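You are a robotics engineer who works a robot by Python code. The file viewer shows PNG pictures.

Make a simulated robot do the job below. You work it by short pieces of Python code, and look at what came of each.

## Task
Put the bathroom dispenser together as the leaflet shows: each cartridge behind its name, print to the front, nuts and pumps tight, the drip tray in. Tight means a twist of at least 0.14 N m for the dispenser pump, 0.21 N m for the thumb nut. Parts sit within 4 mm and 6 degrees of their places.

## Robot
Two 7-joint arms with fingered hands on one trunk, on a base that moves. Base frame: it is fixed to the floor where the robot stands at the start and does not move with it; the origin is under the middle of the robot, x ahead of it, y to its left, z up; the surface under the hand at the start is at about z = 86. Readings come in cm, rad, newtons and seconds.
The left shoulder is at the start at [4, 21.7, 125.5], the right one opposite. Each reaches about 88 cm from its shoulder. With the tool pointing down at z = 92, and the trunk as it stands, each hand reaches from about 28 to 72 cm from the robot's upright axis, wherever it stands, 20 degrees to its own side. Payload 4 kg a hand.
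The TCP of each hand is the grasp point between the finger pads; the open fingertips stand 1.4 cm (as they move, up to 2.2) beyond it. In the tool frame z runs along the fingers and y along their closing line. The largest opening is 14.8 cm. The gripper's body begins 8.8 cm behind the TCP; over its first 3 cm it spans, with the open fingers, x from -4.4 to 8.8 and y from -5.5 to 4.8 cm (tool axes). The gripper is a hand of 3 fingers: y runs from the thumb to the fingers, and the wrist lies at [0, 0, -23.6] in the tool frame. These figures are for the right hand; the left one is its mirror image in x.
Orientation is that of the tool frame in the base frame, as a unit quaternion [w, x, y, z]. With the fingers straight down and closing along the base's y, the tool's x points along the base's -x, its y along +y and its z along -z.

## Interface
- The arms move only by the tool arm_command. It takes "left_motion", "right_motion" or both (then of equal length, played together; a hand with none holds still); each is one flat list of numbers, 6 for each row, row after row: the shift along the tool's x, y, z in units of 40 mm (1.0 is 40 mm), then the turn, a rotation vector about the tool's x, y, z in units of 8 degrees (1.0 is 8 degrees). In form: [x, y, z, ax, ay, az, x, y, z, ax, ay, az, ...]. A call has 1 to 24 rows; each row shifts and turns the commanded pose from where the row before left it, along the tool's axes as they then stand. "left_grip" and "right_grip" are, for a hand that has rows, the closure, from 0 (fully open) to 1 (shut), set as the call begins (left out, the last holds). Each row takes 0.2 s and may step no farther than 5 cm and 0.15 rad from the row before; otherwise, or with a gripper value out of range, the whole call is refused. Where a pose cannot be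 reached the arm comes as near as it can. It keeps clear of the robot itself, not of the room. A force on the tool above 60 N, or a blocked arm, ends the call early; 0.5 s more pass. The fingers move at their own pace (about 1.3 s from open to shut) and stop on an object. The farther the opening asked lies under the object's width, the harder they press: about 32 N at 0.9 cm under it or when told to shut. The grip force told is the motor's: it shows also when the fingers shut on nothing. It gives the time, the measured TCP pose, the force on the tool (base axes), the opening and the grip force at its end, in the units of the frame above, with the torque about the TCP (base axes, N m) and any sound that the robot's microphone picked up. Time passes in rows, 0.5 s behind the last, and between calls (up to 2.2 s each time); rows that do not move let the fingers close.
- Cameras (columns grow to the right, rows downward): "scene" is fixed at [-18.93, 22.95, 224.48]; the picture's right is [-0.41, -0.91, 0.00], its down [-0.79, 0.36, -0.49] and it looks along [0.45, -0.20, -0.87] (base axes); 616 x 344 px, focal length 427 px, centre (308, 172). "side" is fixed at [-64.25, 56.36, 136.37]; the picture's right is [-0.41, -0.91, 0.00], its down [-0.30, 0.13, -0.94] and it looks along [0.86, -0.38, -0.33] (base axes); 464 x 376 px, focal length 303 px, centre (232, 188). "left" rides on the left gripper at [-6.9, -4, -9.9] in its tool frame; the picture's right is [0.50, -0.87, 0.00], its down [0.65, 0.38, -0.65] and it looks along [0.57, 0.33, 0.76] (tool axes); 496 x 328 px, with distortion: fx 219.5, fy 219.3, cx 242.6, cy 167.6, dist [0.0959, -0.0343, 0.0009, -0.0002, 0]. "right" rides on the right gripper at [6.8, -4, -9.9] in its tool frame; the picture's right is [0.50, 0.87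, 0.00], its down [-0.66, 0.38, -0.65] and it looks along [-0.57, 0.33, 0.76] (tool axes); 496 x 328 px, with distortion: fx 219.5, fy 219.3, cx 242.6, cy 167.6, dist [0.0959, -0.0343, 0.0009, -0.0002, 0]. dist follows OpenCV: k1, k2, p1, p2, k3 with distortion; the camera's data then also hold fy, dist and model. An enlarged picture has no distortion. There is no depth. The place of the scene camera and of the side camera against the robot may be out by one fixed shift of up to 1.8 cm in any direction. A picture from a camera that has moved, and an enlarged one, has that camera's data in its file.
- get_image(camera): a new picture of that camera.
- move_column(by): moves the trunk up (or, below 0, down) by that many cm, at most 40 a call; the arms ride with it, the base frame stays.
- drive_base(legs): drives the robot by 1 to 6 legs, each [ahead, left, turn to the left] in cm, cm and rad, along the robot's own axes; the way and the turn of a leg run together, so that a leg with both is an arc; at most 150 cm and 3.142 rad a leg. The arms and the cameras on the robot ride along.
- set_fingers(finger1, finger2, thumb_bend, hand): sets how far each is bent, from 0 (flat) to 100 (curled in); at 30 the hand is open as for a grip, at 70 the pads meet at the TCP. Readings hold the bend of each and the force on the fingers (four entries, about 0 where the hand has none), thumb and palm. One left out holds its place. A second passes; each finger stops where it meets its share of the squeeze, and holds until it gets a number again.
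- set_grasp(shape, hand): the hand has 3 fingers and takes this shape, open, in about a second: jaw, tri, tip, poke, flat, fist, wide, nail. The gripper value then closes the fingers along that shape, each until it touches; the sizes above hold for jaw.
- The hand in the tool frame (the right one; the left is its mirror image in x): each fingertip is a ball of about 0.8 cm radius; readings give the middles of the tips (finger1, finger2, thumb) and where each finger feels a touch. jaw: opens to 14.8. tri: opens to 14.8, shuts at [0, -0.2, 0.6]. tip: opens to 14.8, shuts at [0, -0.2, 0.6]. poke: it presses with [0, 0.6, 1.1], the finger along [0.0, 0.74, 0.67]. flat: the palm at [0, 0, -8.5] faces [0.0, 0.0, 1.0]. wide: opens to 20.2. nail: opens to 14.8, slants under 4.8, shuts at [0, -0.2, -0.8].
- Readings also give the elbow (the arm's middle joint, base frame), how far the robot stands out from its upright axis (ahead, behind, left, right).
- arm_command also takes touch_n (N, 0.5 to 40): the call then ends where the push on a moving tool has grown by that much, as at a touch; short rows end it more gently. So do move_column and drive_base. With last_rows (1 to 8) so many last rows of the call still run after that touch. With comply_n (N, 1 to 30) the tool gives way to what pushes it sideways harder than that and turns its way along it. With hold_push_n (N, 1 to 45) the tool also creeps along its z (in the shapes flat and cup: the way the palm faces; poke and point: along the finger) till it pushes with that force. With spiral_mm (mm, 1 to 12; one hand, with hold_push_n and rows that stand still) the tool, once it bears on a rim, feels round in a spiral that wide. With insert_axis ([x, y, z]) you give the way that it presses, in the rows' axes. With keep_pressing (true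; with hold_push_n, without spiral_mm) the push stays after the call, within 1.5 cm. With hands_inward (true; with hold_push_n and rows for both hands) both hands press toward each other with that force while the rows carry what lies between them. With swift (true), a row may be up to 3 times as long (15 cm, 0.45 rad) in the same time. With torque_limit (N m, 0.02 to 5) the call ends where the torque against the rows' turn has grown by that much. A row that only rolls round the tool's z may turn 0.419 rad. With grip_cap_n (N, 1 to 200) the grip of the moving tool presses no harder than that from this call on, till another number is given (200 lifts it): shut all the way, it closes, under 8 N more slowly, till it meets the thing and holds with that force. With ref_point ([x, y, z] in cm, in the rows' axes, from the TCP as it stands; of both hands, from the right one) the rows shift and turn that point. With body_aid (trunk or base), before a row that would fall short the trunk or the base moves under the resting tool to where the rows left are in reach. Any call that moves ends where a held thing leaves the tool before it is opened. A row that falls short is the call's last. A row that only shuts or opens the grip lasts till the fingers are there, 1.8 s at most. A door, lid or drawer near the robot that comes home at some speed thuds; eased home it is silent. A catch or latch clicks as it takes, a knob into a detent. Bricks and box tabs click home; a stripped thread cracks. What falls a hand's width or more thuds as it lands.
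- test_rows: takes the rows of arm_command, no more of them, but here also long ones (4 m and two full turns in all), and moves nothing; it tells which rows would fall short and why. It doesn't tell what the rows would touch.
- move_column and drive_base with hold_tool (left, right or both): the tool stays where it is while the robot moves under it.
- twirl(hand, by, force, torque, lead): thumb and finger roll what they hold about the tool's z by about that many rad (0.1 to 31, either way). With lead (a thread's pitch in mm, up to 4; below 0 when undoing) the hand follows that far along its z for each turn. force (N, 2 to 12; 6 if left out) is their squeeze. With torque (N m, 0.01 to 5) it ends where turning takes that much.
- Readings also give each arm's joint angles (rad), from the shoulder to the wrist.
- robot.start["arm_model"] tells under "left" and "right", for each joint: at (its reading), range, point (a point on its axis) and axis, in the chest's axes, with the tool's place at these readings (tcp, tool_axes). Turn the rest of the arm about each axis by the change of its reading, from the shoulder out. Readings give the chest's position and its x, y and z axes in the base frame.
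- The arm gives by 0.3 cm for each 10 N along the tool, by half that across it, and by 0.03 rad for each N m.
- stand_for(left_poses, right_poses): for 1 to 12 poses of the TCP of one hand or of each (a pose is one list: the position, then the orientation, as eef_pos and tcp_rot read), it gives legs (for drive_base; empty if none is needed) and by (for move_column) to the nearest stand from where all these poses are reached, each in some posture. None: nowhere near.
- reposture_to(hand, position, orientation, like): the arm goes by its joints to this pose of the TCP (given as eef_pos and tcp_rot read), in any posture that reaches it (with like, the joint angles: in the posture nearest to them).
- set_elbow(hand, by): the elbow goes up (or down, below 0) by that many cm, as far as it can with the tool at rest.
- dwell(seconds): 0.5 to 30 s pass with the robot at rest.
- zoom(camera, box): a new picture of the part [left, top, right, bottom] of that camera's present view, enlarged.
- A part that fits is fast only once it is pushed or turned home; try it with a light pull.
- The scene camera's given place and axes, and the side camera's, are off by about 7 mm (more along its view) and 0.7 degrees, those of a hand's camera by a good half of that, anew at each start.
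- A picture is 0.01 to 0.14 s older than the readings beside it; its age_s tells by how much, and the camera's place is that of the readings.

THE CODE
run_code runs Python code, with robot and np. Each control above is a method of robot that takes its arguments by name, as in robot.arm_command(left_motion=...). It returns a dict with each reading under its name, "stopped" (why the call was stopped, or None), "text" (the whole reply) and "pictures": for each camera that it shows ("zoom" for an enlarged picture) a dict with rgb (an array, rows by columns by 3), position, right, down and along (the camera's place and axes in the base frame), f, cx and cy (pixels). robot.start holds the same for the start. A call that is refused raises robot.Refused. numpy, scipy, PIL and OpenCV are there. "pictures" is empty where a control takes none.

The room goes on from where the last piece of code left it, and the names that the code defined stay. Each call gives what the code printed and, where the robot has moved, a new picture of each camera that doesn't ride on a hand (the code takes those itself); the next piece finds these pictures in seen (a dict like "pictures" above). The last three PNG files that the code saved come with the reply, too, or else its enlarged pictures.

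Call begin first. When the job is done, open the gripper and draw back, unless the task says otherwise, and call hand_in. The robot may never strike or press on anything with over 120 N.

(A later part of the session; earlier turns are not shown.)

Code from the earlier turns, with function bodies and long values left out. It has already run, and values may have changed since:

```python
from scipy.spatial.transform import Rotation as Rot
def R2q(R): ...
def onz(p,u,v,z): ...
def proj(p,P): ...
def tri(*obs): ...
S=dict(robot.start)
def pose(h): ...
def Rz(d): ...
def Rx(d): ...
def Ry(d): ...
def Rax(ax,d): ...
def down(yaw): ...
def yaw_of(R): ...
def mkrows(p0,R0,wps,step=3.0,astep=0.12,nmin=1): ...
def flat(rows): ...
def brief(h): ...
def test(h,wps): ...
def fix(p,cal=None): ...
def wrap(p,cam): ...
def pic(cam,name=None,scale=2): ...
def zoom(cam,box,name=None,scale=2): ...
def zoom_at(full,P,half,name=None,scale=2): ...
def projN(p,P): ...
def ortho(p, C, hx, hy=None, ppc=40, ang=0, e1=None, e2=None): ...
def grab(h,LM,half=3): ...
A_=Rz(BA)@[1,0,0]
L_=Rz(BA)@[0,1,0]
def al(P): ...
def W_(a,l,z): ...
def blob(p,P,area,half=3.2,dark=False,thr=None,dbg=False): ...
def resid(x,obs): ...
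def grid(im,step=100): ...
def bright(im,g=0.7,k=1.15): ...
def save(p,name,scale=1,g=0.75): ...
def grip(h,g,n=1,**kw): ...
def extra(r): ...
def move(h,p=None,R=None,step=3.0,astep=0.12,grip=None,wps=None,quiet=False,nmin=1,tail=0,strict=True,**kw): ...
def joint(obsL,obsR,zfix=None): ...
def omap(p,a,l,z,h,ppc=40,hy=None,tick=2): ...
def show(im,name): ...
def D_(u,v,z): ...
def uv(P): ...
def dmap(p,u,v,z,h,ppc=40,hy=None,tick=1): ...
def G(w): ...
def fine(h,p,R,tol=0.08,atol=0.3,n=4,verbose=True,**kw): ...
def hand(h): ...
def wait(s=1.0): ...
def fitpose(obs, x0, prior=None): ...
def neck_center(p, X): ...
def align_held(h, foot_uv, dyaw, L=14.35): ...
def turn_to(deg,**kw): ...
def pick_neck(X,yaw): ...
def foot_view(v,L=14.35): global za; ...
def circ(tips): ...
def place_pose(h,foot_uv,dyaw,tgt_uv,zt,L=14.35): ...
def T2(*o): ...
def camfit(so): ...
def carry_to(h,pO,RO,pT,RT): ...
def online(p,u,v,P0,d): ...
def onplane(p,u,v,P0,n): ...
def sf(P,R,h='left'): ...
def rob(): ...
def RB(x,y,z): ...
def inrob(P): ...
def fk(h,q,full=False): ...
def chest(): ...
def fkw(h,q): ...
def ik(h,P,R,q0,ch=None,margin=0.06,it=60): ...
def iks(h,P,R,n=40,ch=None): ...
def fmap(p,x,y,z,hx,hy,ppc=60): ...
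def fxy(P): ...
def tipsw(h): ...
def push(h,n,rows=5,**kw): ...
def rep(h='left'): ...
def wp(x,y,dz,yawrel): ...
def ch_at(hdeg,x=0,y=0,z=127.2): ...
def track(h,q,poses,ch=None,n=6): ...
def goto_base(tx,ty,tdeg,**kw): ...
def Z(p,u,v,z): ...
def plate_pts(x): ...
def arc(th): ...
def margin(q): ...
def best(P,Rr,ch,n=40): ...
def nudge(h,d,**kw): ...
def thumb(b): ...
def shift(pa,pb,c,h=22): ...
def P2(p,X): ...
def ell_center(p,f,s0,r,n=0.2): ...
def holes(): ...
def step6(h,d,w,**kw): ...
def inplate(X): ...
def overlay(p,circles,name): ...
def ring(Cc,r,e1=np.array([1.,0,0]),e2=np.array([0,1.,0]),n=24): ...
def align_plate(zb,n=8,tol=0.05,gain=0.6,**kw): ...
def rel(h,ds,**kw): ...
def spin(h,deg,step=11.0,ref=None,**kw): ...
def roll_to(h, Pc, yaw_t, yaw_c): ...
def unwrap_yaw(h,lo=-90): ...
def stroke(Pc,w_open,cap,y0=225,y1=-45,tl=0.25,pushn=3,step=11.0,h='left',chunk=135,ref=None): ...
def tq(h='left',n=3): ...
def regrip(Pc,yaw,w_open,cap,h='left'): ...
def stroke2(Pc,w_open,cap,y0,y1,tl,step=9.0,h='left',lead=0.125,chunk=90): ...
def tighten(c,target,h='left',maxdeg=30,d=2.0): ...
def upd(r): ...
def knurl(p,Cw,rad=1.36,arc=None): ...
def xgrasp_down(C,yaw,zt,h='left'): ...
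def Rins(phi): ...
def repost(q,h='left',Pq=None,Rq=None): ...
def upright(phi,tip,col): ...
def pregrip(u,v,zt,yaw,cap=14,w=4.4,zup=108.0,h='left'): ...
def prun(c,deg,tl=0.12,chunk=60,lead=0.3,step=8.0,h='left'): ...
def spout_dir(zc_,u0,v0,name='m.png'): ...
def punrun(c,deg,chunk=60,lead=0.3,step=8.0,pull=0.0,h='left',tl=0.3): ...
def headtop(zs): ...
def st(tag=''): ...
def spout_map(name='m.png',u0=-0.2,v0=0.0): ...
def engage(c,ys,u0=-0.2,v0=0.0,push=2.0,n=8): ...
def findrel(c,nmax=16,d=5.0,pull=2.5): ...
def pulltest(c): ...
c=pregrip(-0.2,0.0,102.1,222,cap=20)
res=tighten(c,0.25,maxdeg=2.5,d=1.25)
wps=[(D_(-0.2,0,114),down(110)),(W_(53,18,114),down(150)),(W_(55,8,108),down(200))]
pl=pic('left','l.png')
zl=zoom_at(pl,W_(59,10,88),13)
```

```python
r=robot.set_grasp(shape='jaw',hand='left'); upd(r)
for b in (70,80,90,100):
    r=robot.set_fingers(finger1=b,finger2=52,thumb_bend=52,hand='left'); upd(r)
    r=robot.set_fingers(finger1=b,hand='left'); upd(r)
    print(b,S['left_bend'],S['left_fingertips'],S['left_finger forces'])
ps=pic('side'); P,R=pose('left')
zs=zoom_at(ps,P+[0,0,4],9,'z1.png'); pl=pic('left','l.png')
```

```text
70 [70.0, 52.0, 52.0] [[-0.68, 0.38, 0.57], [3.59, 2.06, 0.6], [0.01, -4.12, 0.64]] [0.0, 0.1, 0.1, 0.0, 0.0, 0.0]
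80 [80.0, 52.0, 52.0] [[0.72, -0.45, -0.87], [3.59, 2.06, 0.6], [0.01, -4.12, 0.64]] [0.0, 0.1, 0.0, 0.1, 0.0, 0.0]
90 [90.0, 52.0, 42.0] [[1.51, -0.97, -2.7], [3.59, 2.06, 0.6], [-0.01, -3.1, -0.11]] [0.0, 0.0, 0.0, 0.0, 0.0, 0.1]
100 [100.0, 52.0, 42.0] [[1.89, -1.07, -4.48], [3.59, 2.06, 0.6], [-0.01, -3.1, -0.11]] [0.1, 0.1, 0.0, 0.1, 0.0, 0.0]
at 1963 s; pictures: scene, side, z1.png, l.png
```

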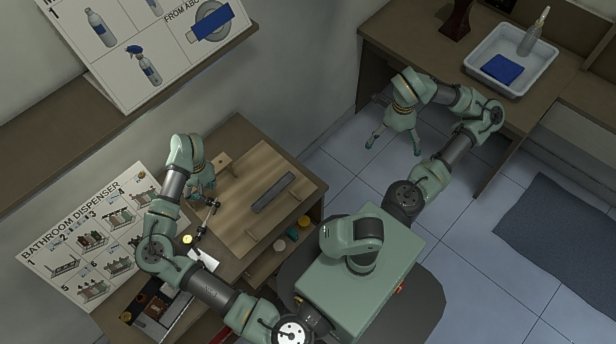

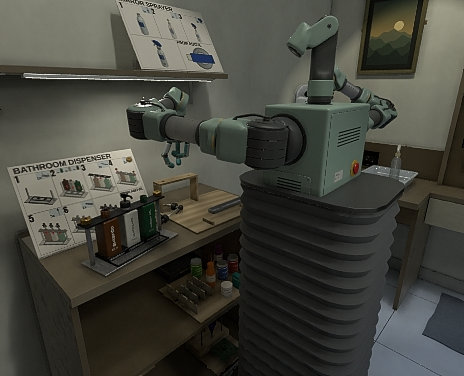

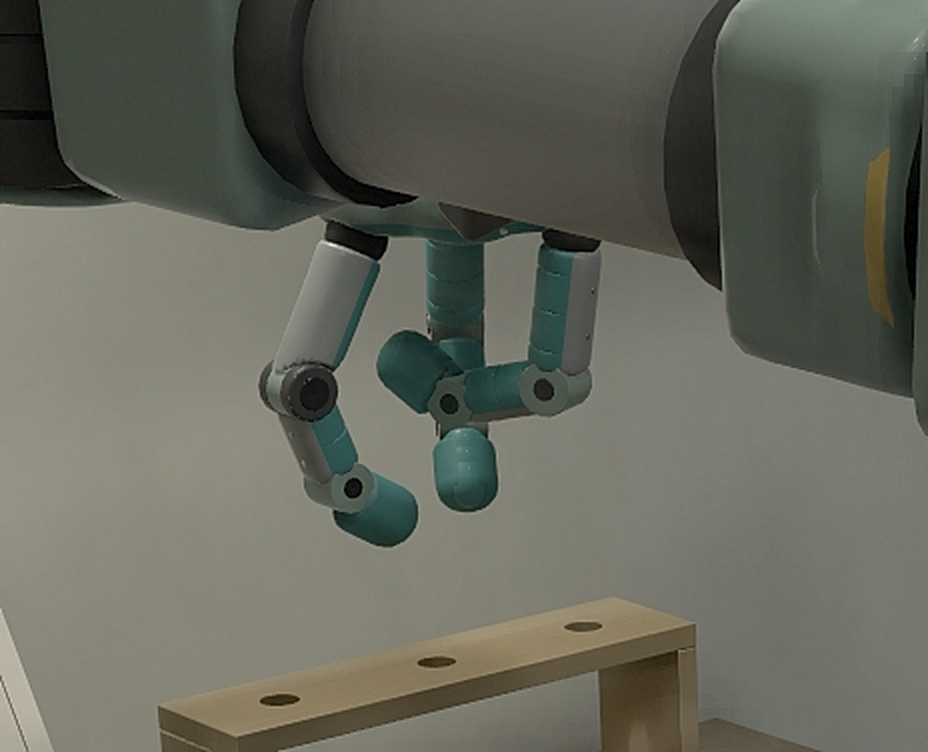

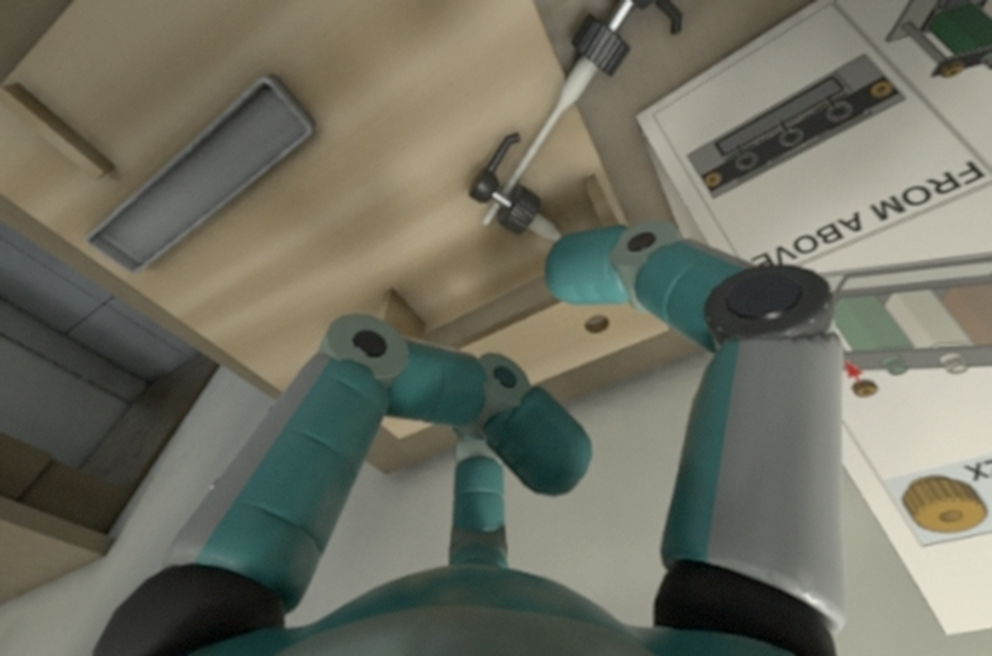

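```python
def sf(**kw):
    r=robot.set_fingers(hand='left',**kw); upd(r)
    print(kw,S['left_bend'],S['left_fingertips'],[S['left_finger forces'][i] for i in (0,1,4)],'F',S['left_force'],extra(r)); return r
for b in (45,52,58,62):
    sf(finger2=b,thumb_bend=b)
sf(finger1=86); sf(finger2=52,thumb_bend=52); sf(finger2=60,thumb_bend=60)
pl=pic('left','l.png')
```

```text
{'finger2': 45, 'thumb_bend': 45} [100.0, 45.0, 39.0] [[1.89, -1.07, -4.48], [4.72, 2.73, 0.63], [0.03, -4.18, -0.09]] [0.0, 0.0, 0.1] F [-0.2, 0.6, -0.7] []
{'finger2': 52, 'thumb_bend': 52} [100.0, 52.0, 54.0] [[1.89, -1.07, -4.48], [3.62, 2.14, 0.58], [0.01, -3.02, -0.27]] [0.1, 0.0, 0.1] F [-0.1, -0.6, -0.5] []
{'finger2': 58, 'thumb_bend': 58} [100.0, 57.0, 58.0] [[1.89, -1.07, -4.48], [2.79, 1.64, 0.62], [0.0, -2.29, -0.11]] [0.0, 0.0, 0.0] F [0.5, 0.2, -1.0] []
{'finger2': 62, 'thumb_bend': 62} [100.0, 62.0, 63.0] [[1.89, -1.07, -4.48], [1.97, 1.09, 0.5], [0.02, -1.53, -0.04]] [0.0, 0.0, 0.0] F [0.0, -0.1, 0.3] []
{'finger1': 86} [86.0, 62.0, 63.0] [[1.23, -0.7, -1.97], [1.97, 1.09, 0.5], [0.02, -1.53, -0.04]] [0.1, 0.0, 0.0] F [0.0, -0.2, 0.8] []
{'finger2': 52, 'thumb_bend': 52} [86.0, 52.0, 41.0] [[1.3, -0.83, -1.92], [3.66, 2.09, 0.62], [-0.04, -3.16, 0.04]] [0.1, 0.0, 0.1] F [0.5, 0.0, -0.1] []
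{'finger2': 60, 'thumb_bend': 60} [86.0, 60.0, 61.0] [[1.3, -0.83, -1.92], [2.22, 1.32, 0.58], [-0.04, -1.9, -0.07]] [0.0, 0.0, 0.1] F [0.0, -0.5, -0.8] []
at 1970 s; pictures: scene, side, l.png
```

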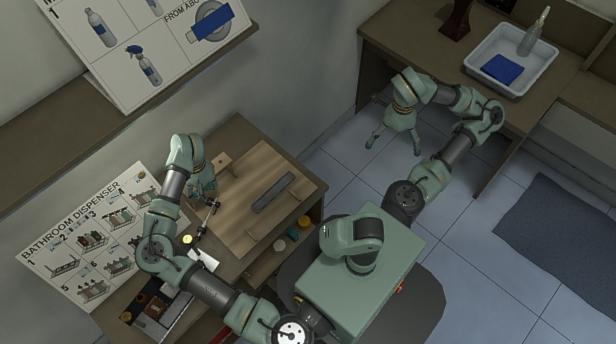

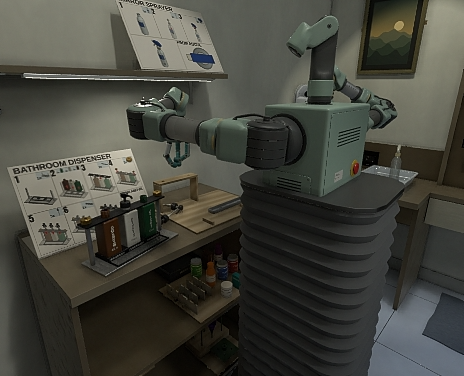

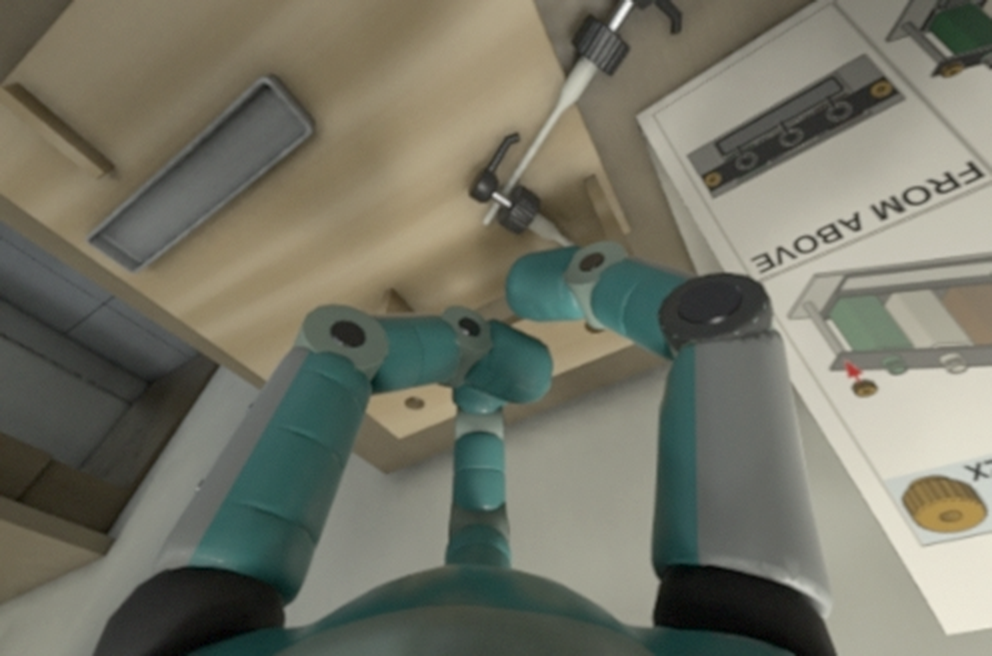

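```python
sf(finger1=45,finger2=45,thumb_bend=45); sf(finger1=45,finger2=45,thumb_bend=75); sf(thumb_bend=100); sf(thumb_bend=100)
sf(finger1=54,finger2=54); sf(finger1=60,finger2=60); sf(finger1=54,finger2=54)
ps=pic('side'); P,R=pose('left')
zs=zoom_at(ps,P+[0,0,4],9,'z1.png')
def Rpinch(theta_b,tilt):
    # tool +y toward the tube (bench angle theta_b), hand leaning back toward the head by tilt
    R0=down(22+theta_b-90); return R0@Rot.from_rotvec([-np.radians(tilt),0,0]).as_matrix()
Rp=Rpinch(23,28); print(np.round(Rp,2), al(Rp[:,2]*10+np.array([0,0,0]))) 
CB=W_(61.35,7.2,88.45)
Pp=CB-Rp@np.array([0,1.15,0.6]); print(al(Pp))
wps=[(W_(50,5,108),down(120)),(W_(50,5,106),down(30)),(W_(50,4,104),down(-45)),(Pp-Rp[:,2]*10,Rp),(Pp,Rp)]
print(test('left',wps)['text'])
```

```text
{'finger1': 45, 'finger2': 45, 'thumb_bend': 45} [50.0, 45.0, 45.0] [[-3.94, 2.26, 0.66], [4.71, 2.7, 0.61], [0.05, -5.4, 0.61]] [0.0, 0.0, 0.0] F [-0.2, -0.4, 0.3] []
{'finger1': 45, 'finger2': 45, 'thumb_bend': 75} [45.0, 45.0, 73.0] [[-4.72, 2.71, 0.61], [4.71, 2.7, 0.61], [0.05, -0.14, 0.16]] [0.0, 0.1, 0.0] F [-1.0, 0.1, 0.0] []
{'thumb_bend': 100} [45.0, 45.0, 100.0] [[-4.72, 2.71, 0.61], [4.71, 2.7, 0.61], [-0.02, 2.87, -3.9]] [0.0, 0.0, 0.0] F [0.9, 0.9, 0.3] []
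{'thumb_bend': 100} [45.0, 45.0, 100.0] [[-4.72, 2.71, 0.61], [4.71, 2.7, 0.61], [0.05, 2.81, -3.81]] [0.0, 0.1, 0.0] F [0.2, 0.3, -0.6] []
{'finger1': 54, 'finger2': 54} [54.0, 54.0, 100.0] [[-3.34, 1.95, 0.6], [3.31, 1.93, 0.56], [-0.08, 2.89, -3.84]] [0.0, 0.1, 0.0] F [0.3, 0.6, -0.2] []
{'finger1': 60, 'finger2': 60} [60.0, 60.0, 100.0] [[-2.29, 1.36, 0.6], [2.27, 1.27, 0.67], [-0.08, 2.89, -3.84]] [0.0, 0.0, 0.1] F [-0.2, 0.1, -0.1] []
{'finger1': 54, 'finger2': 54} [54.0, 54.0, 100.0] [[-3.22, 1.89, 0.58], [3.17, 1.77, 0.58], [-0.01, 2.76, -3.83]] [0.0, 0.0, 0.1] F [-0.4, 0.4, 1.0] []
[[-0.71  0.62  0.33]
 [ 0.71  0.62  0.33]
 [ 0.    0.47 -0.88]] [ 4.322  1.834 -8.829]
[60.156  6.693 88.44 ]
every row is in reach
left fingertips at the last pose, as now bent (base frame): [[56.9, 27.7, 88.7], [52.2, 32.2, 88.7], [53.7, 29.1, 93.0]]
at 1978 s; pictures: scene, side, z1.png
```

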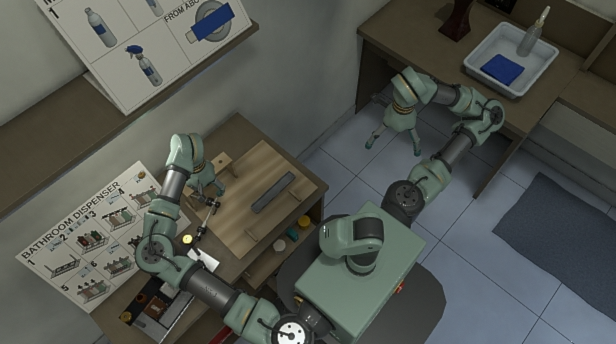

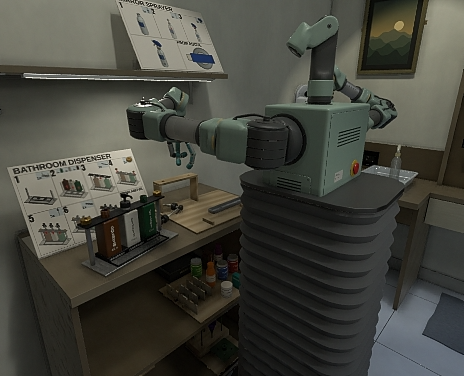

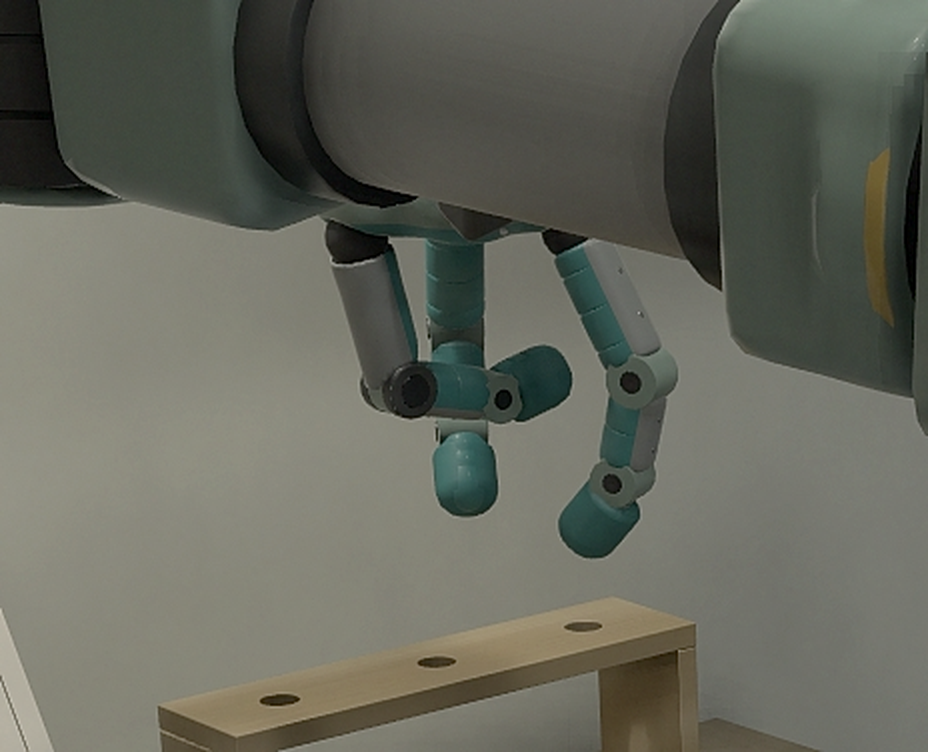

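```python
sf(finger1=55.5,finger2=55.5)
Rp=Rpinch(22.5,26); Pp=CB-Rp@np.array([0,1.15,0.6])
wps=[(W_(50,5,108),down(120)),(W_(50,5,106),down(30)),(W_(50,4,104),down(-45)),(Pp-Rp[:,2]*12,Rp)]
r=move('left',wps=wps,step=2.0,astep=0.14)
r=move('left',Pp-Rp[:,2]*5,Rp,step=1.0,touch_n=2.5,strict=False)
fine('left',Pp-Rp[:,2]*5,Rp,n=2)
pl=pic('left','l.png'); zl=zoom_at(pl,W_(60,7.5,88.4),6.5)
show(omap(zl,60,7.5,88.42,6,ppc=70,hy=6,tick=1),'m.png')
zs=zoom('side',[150,160,230,230],'z1.png')
```

```text
{'finger1': 55.5, 'finger2': 55.5} [55.0, 55.0, 100.0] [[-3.15, 1.77, 0.6], [3.17, 1.77, 0.58], [-0.07, 2.88, -3.86]] [0.0, 0.0, 0.0] F [0.1, 0.0, -0.4] []
left t 1986.9 p [49.66 24.86 99.25] yaw -44.9 tilt 25.9 F [0.5, 0.5, -0.6] T [0.0, -0.04, 0.05] w 4.02 ff 0.0 q [1.806, 0.115, -2.018, 1.696, -2.278, 1.525, -1.592] elb [26.35, 38.42, 132.0] stop None
left t 1990.2 p [51.43 27.21 92.93] yaw -45.4 tilt 26.2 F [0.2, -0.3, 0.3] T [-0.03, -0.01, 0.01] w 4.0 ff 0.1 q [1.681, 0.11, -2.079, 1.567, -2.339, 1.422, -1.604] elb [26.83, 37.92, 127.25] stop None
fine 1 err [0.073 0.097 0.061] ang 0.22 F [0.4, -0.7, -0.3]
at 1992 s; pictures: scene, side, l.png, m.png, z1.png
```

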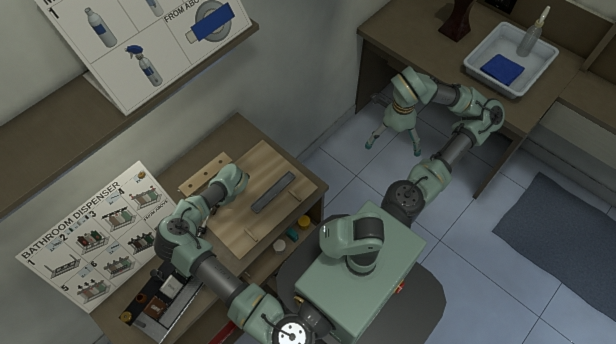

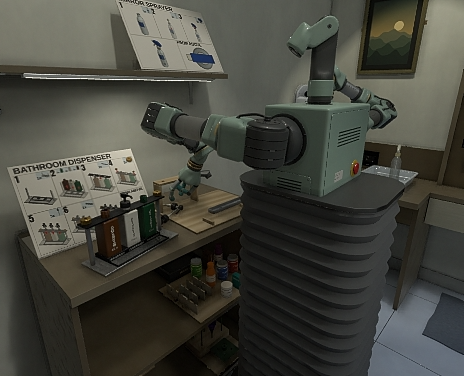

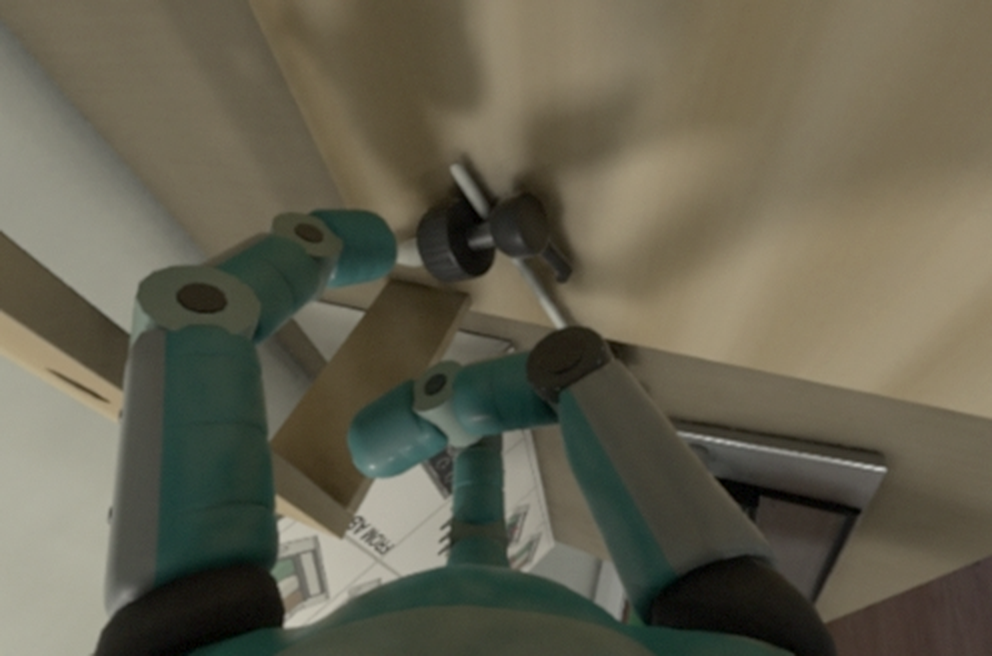

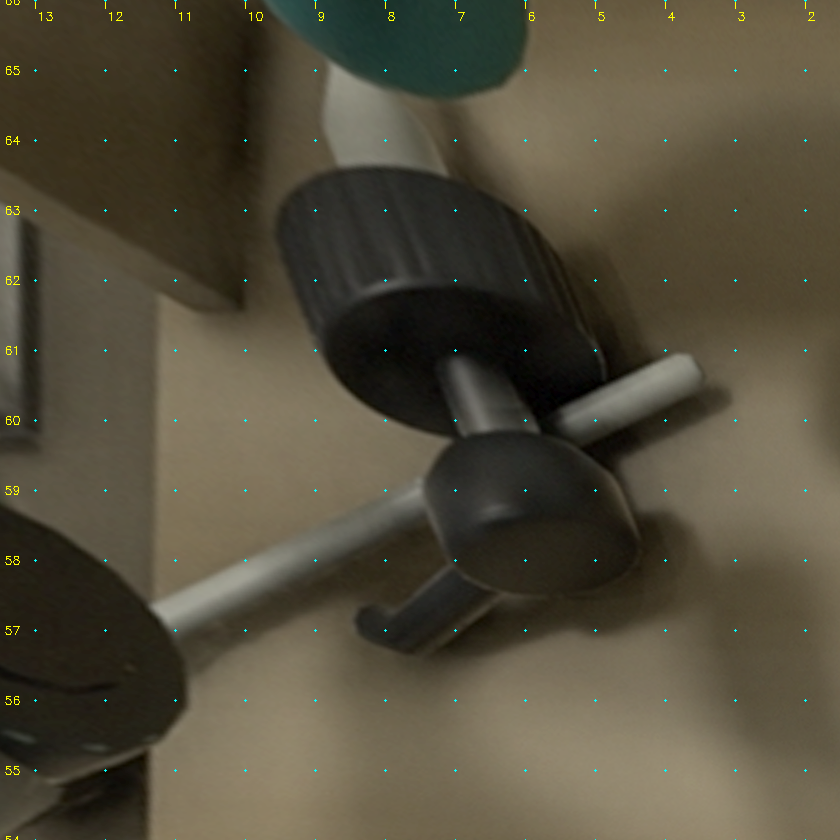

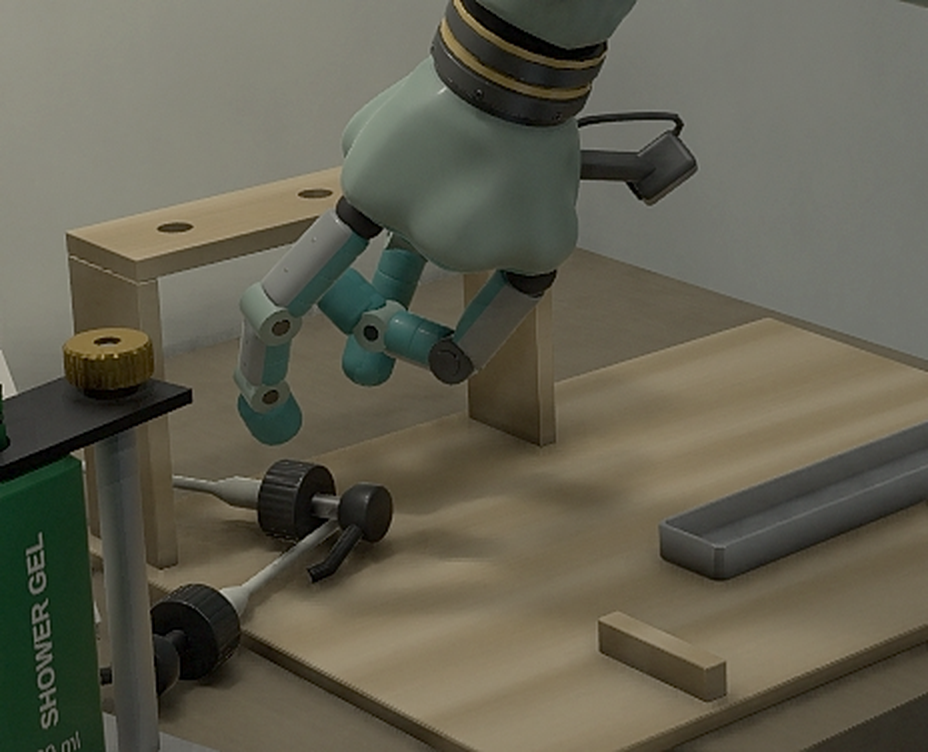

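```python
CB=W_(61.5,7.2,88.5); Pp=CB-Rp@np.array([0,1.15,0.6])
r=move('left',Pp-Rp[:,2]*1.5,Rp,step=0.5,touch_n=2.0,strict=False); assert r['stopped'] is None
fine('left',Pp-Rp[:,2]*1.5,Rp,n=2)
r=move('left',Pp,Rp,step=0.25,touch_n=2.0,strict=False)
print([np.round(al(t),2) for t in tipsw('left')],S['left_finger forces'])
zl=zoom('left',[140,70,360,270],'z2.png')
zs=zoom('side',[150,170,210,220],'z1.png')
```

```text
left t 1993.7 p [52.9  28.23 89.99] yaw -45.2 tilt 25.6 F [-0.6, 0.0, -1.3] T [0.0, 0.01, -0.05] w 4.0 ff 0.0 q [1.609, 0.103, -2.075, 1.457, -2.347, 1.377, -1.656] elb [27.04, 38.16, 124.32] stop None
fine 1 err [-0.051 -0.084 -0.043] ang 0.30 F [0.2, 0.3, -0.2]
left t 1997.1 p [53.46 28.79 88.58] yaw -45.3 tilt 26.0 F [0.2, -0.2, 0.8] T [0.01, 0.0, -0.03] w 4.02 ff 0.1 q [1.58, 0.094, -2.086, 1.412, -2.356, 1.353, -1.662] elb [27.47, 38.06, 123.2] stop None
[array([63.28,  4.48, 88.81]), array([60.83, 10.3 , 88.84]), array([61.19,  6.89, 93.18])] [0.1, 0.1, 0.0, 0.0, 0.0, 0.1]
at 1997 s; pictures: scene, side, z2.png, z1.png
```

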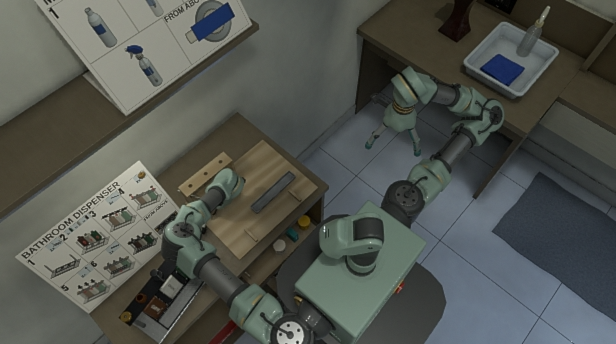

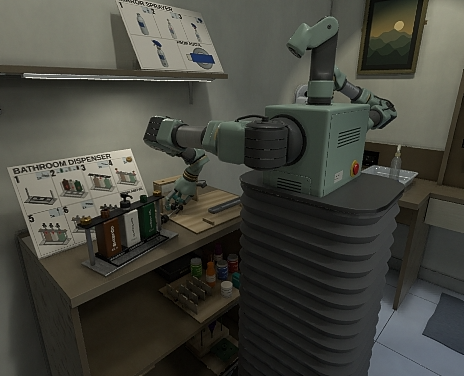

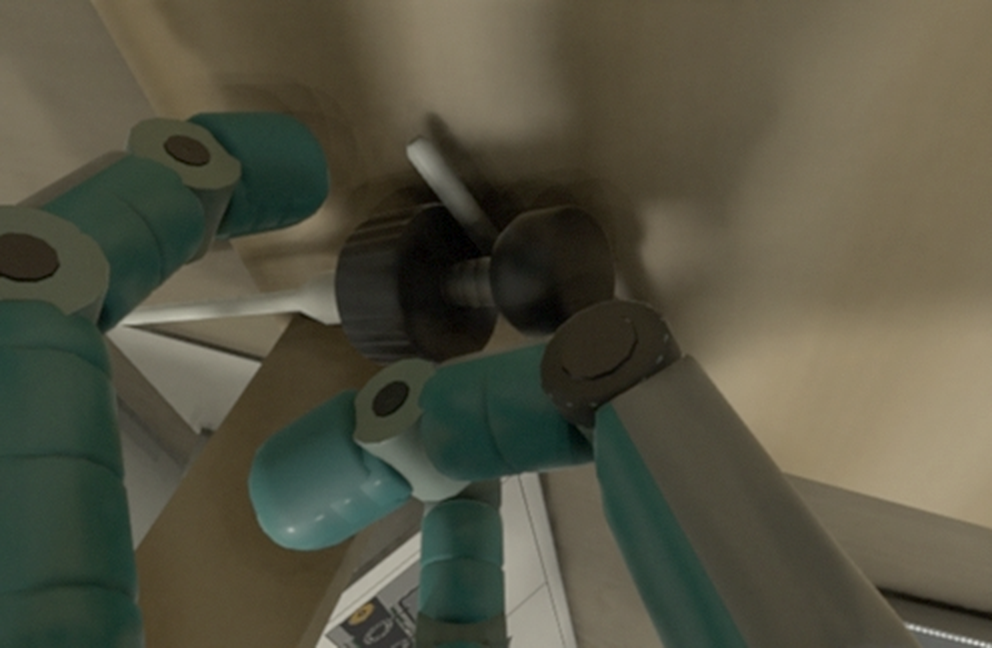

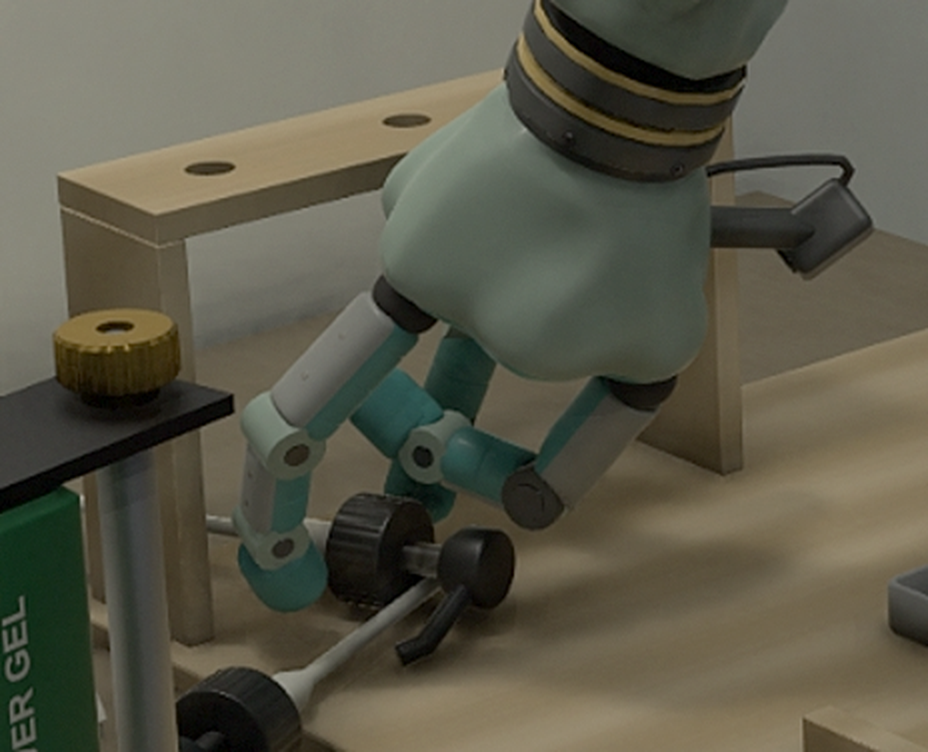

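```python
r=rel('left',[[0,0,-0.15],[0,0,0]])
for b in (58.5,60.5,62,63.5):
    sf(finger1=b,finger2=b)
    if min(S['left_finger forces'][:2])>4: break
print([np.round(al(t),2) for t in tipsw('left')])
zl=zoom('left',[140,70,360,270],'z2.png')
zs=zoom('side',[150,170,210,220],'z1.png')
```

```text
rel None None
{'finger1': 58.5, 'finger2': 58.5} [58.0, 58.0, 100.0] [[-2.59, 1.45, 0.56], [2.71, 1.57, 0.52], [-0.05, 2.8, -3.81]] [0.1, 0.1, 0.0] F [0.2, 0.9, -1.2] []
{'finger1': 60.5, 'finger2': 60.5} [60.0, 60.0, 100.0] [[-2.27, 1.22, 0.62], [2.26, 1.35, 0.62], [-0.03, 2.98, -3.81]] [0.2, 0.2, 0.1] F [0.2, 0.1, -0.4] []
{'finger1': 62, 'finger2': 62} [62.0, 62.0, 100.0] [[-2.1, 1.04, 0.6], [2.0, 0.99, 0.61], [-0.03, 2.98, -3.81]] [8.1, 7.9, 0.0] F [-0.1, -0.8, 0.1] []
[array([62.14,  5.08, 88.23]), array([60.51,  8.84, 88.21]), array([61.17,  6.9 , 93.05])]
at 2001 s; pictures: scene, side, z2.png, z1.png
```

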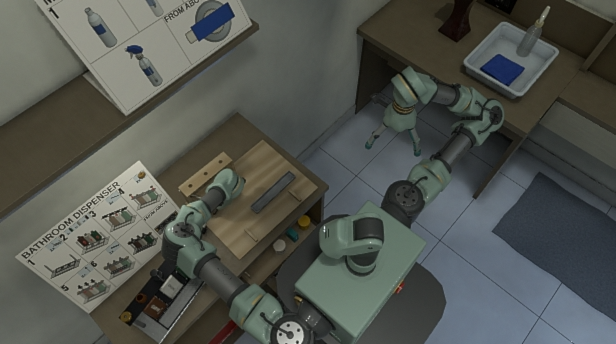

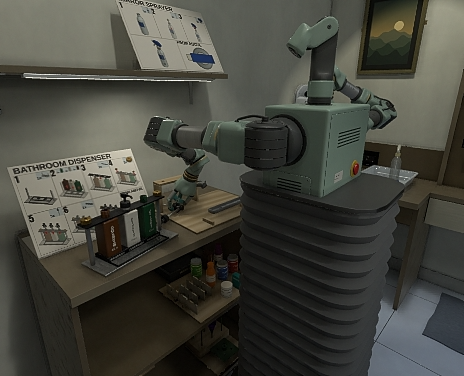

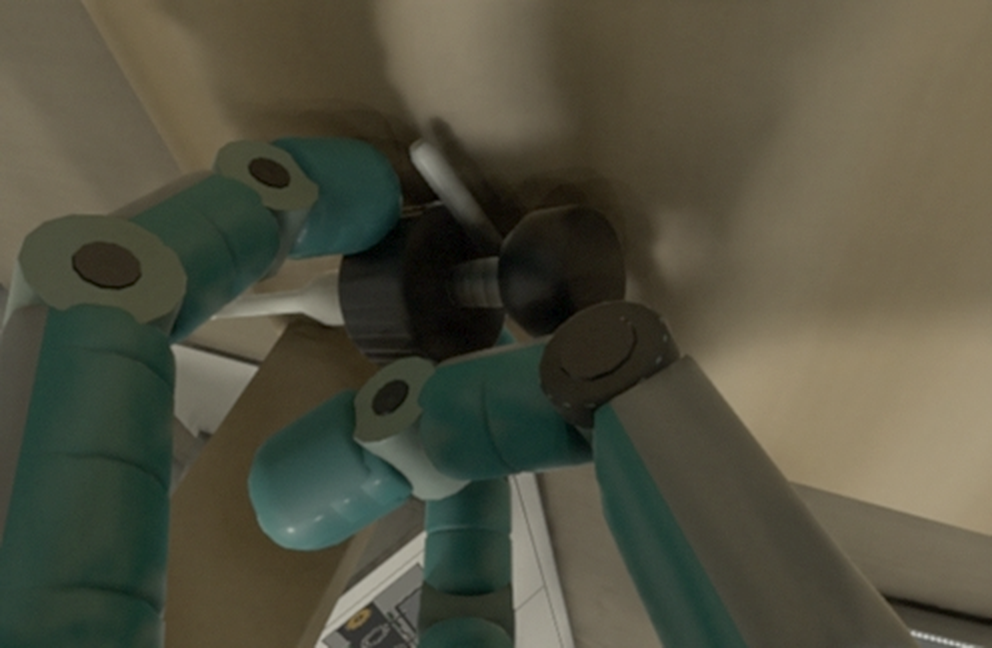

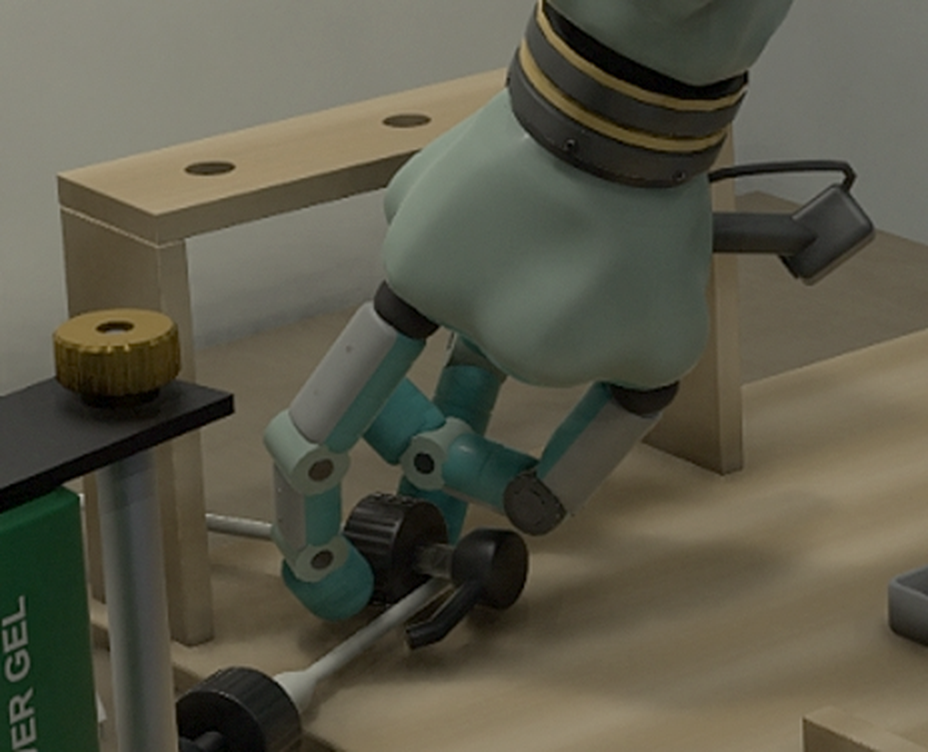

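```python
Av=np.array([A_[0],A_[1],0]); Lv=np.array([L_[0],L_[1],0]); Z=np.array([0,0,1.0])
r=rel('left',[Z*0.3]*3+[Z*0.35-Av*0.15]*4,touch_n=3)
brief('left'); print(S['left_finger forces'],S['left_fingertips'])
zl=zoom('left',[140,70,360,270],'z2.png')
zs=zoom('side',[150,170,210,220],'z1.png')
```

```text
rel None None
left t 2002.8 p [52.83 28.41 90.71] yaw -45.3 tilt 26.0 F [0.3, 0.2, 0.7] T [0.01, -0.01, -0.03] w 3.72 ff 8.2 q [1.627, 0.108, -2.08, 1.473, -2.34, 1.382, -1.653] elb [27.09, 38.34, 125.1] stop None
[8.1, 7.9, 0.0, 0.1, 0.0, 0.0] [[-2.1, 1.04, 0.6], [2.0, 0.99, 0.61], [-0.04, 2.79, -3.82]]
at 2003 s; pictures: scene, side, z2.png, z1.png
```

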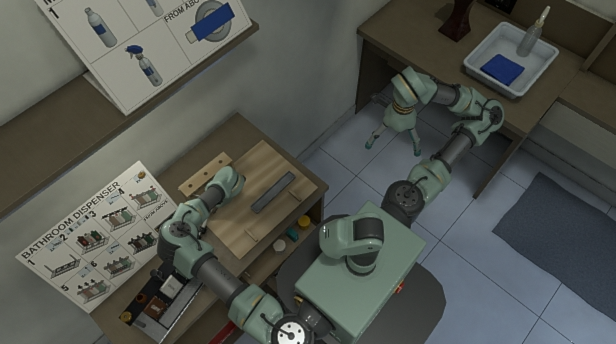

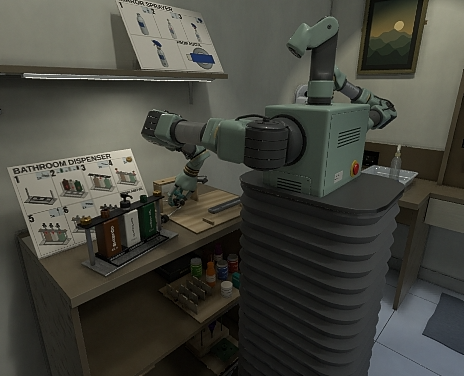

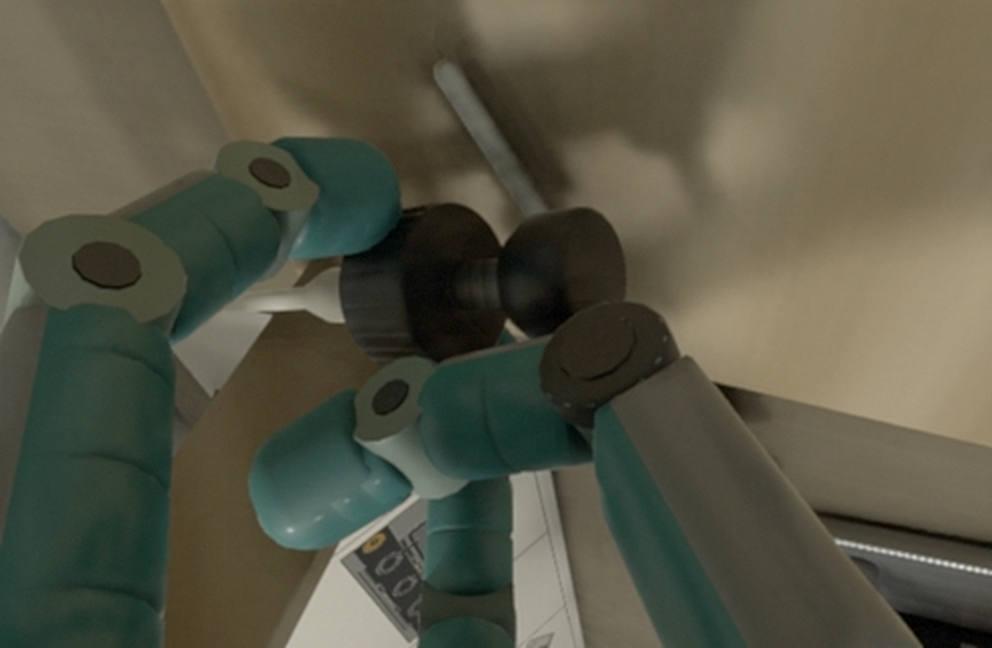

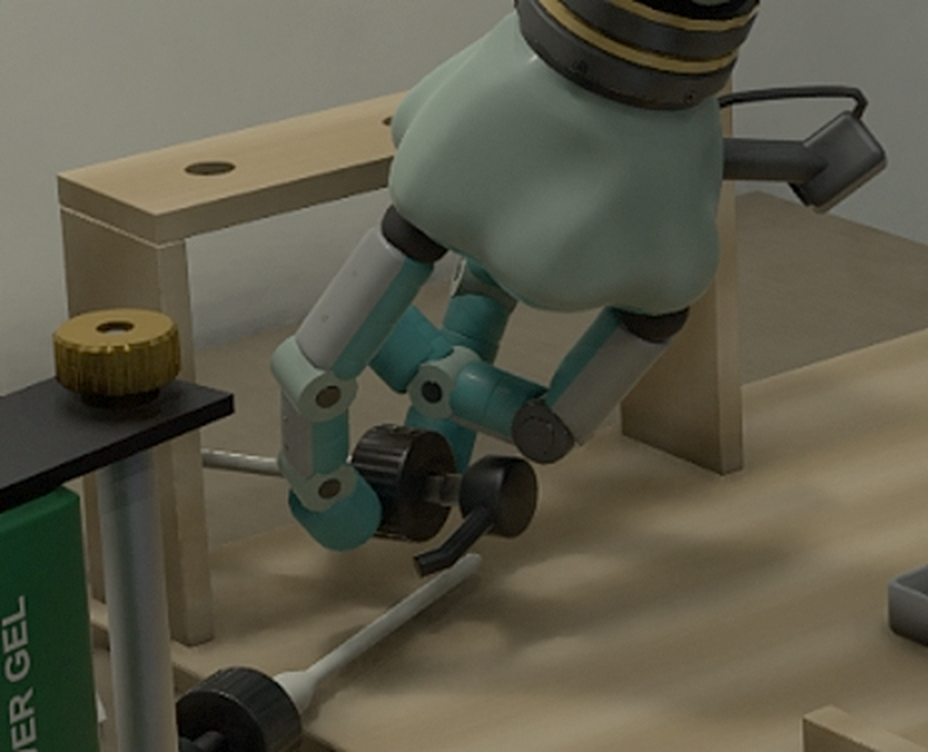

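```python
HOLD=np.array([0,1.0,0.45])
def Pfor(Cw,R): return Cw-R@HOLD
R1=Rpinch(10,26)
wps=[(Pfor(W_(55,5.8,90.6),Rp),Rp),(Pfor(W_(52.7,6.0,90.2),R1),R1)]
r=move('left',wps=wps,step=0.6,astep=0.03,touch_n=3,strict=False); assert r['stopped'] is None
zs=zoom('side',[150,170,230,240],'z1.png')
r=rel('left',[-Z*0.2]*10,touch_n=1.6); brief('left'); print(S['left_finger forces'])
zs=zoom('side',[150,170,230,240],'z2.png'); zl=zoom('left',[140,70,360,270],'z3.png')
```

```text
left t 2007.1 p [45.82 24.8  90.37] yaw -57.9 tilt 25.7 F [-0.7, -0.4, 0.7] T [-0.02, 0.02, 0.02] w 3.72 ff 8.2 q [1.67, 0.178, -2.138, 1.85, -2.503, 1.368, -1.518] elb [25.74, 40.49, 126.4] stop None
rel stopped in row 10 (left hand): the force on the tool changed by as much as was asked; the commanded pose now lies on the row's line, as far along as the tool got None
left t 2009.9 p [45.64 24.88 88.42] yaw -57.9 tilt 25.7 F [-0.6, 0.1, -0.5] T [0.0, 0.01, -0.02] w 3.68 ff 7.8 q [1.625, 0.176, -2.14, 1.829, -2.543, 1.372, -1.518] elb [25.82, 40.6, 124.73] stop stopped in row 10 (left hand): the force on the tool changed by as much as was asked; the commanded pose now lies on the row's line, as far along as the tool got
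[8.0, 8.3, 0.0, 0.0, 0.1, 0.1]
at 2010 s; pictures: scene, side, z1.png, z2.png, z3.png
```

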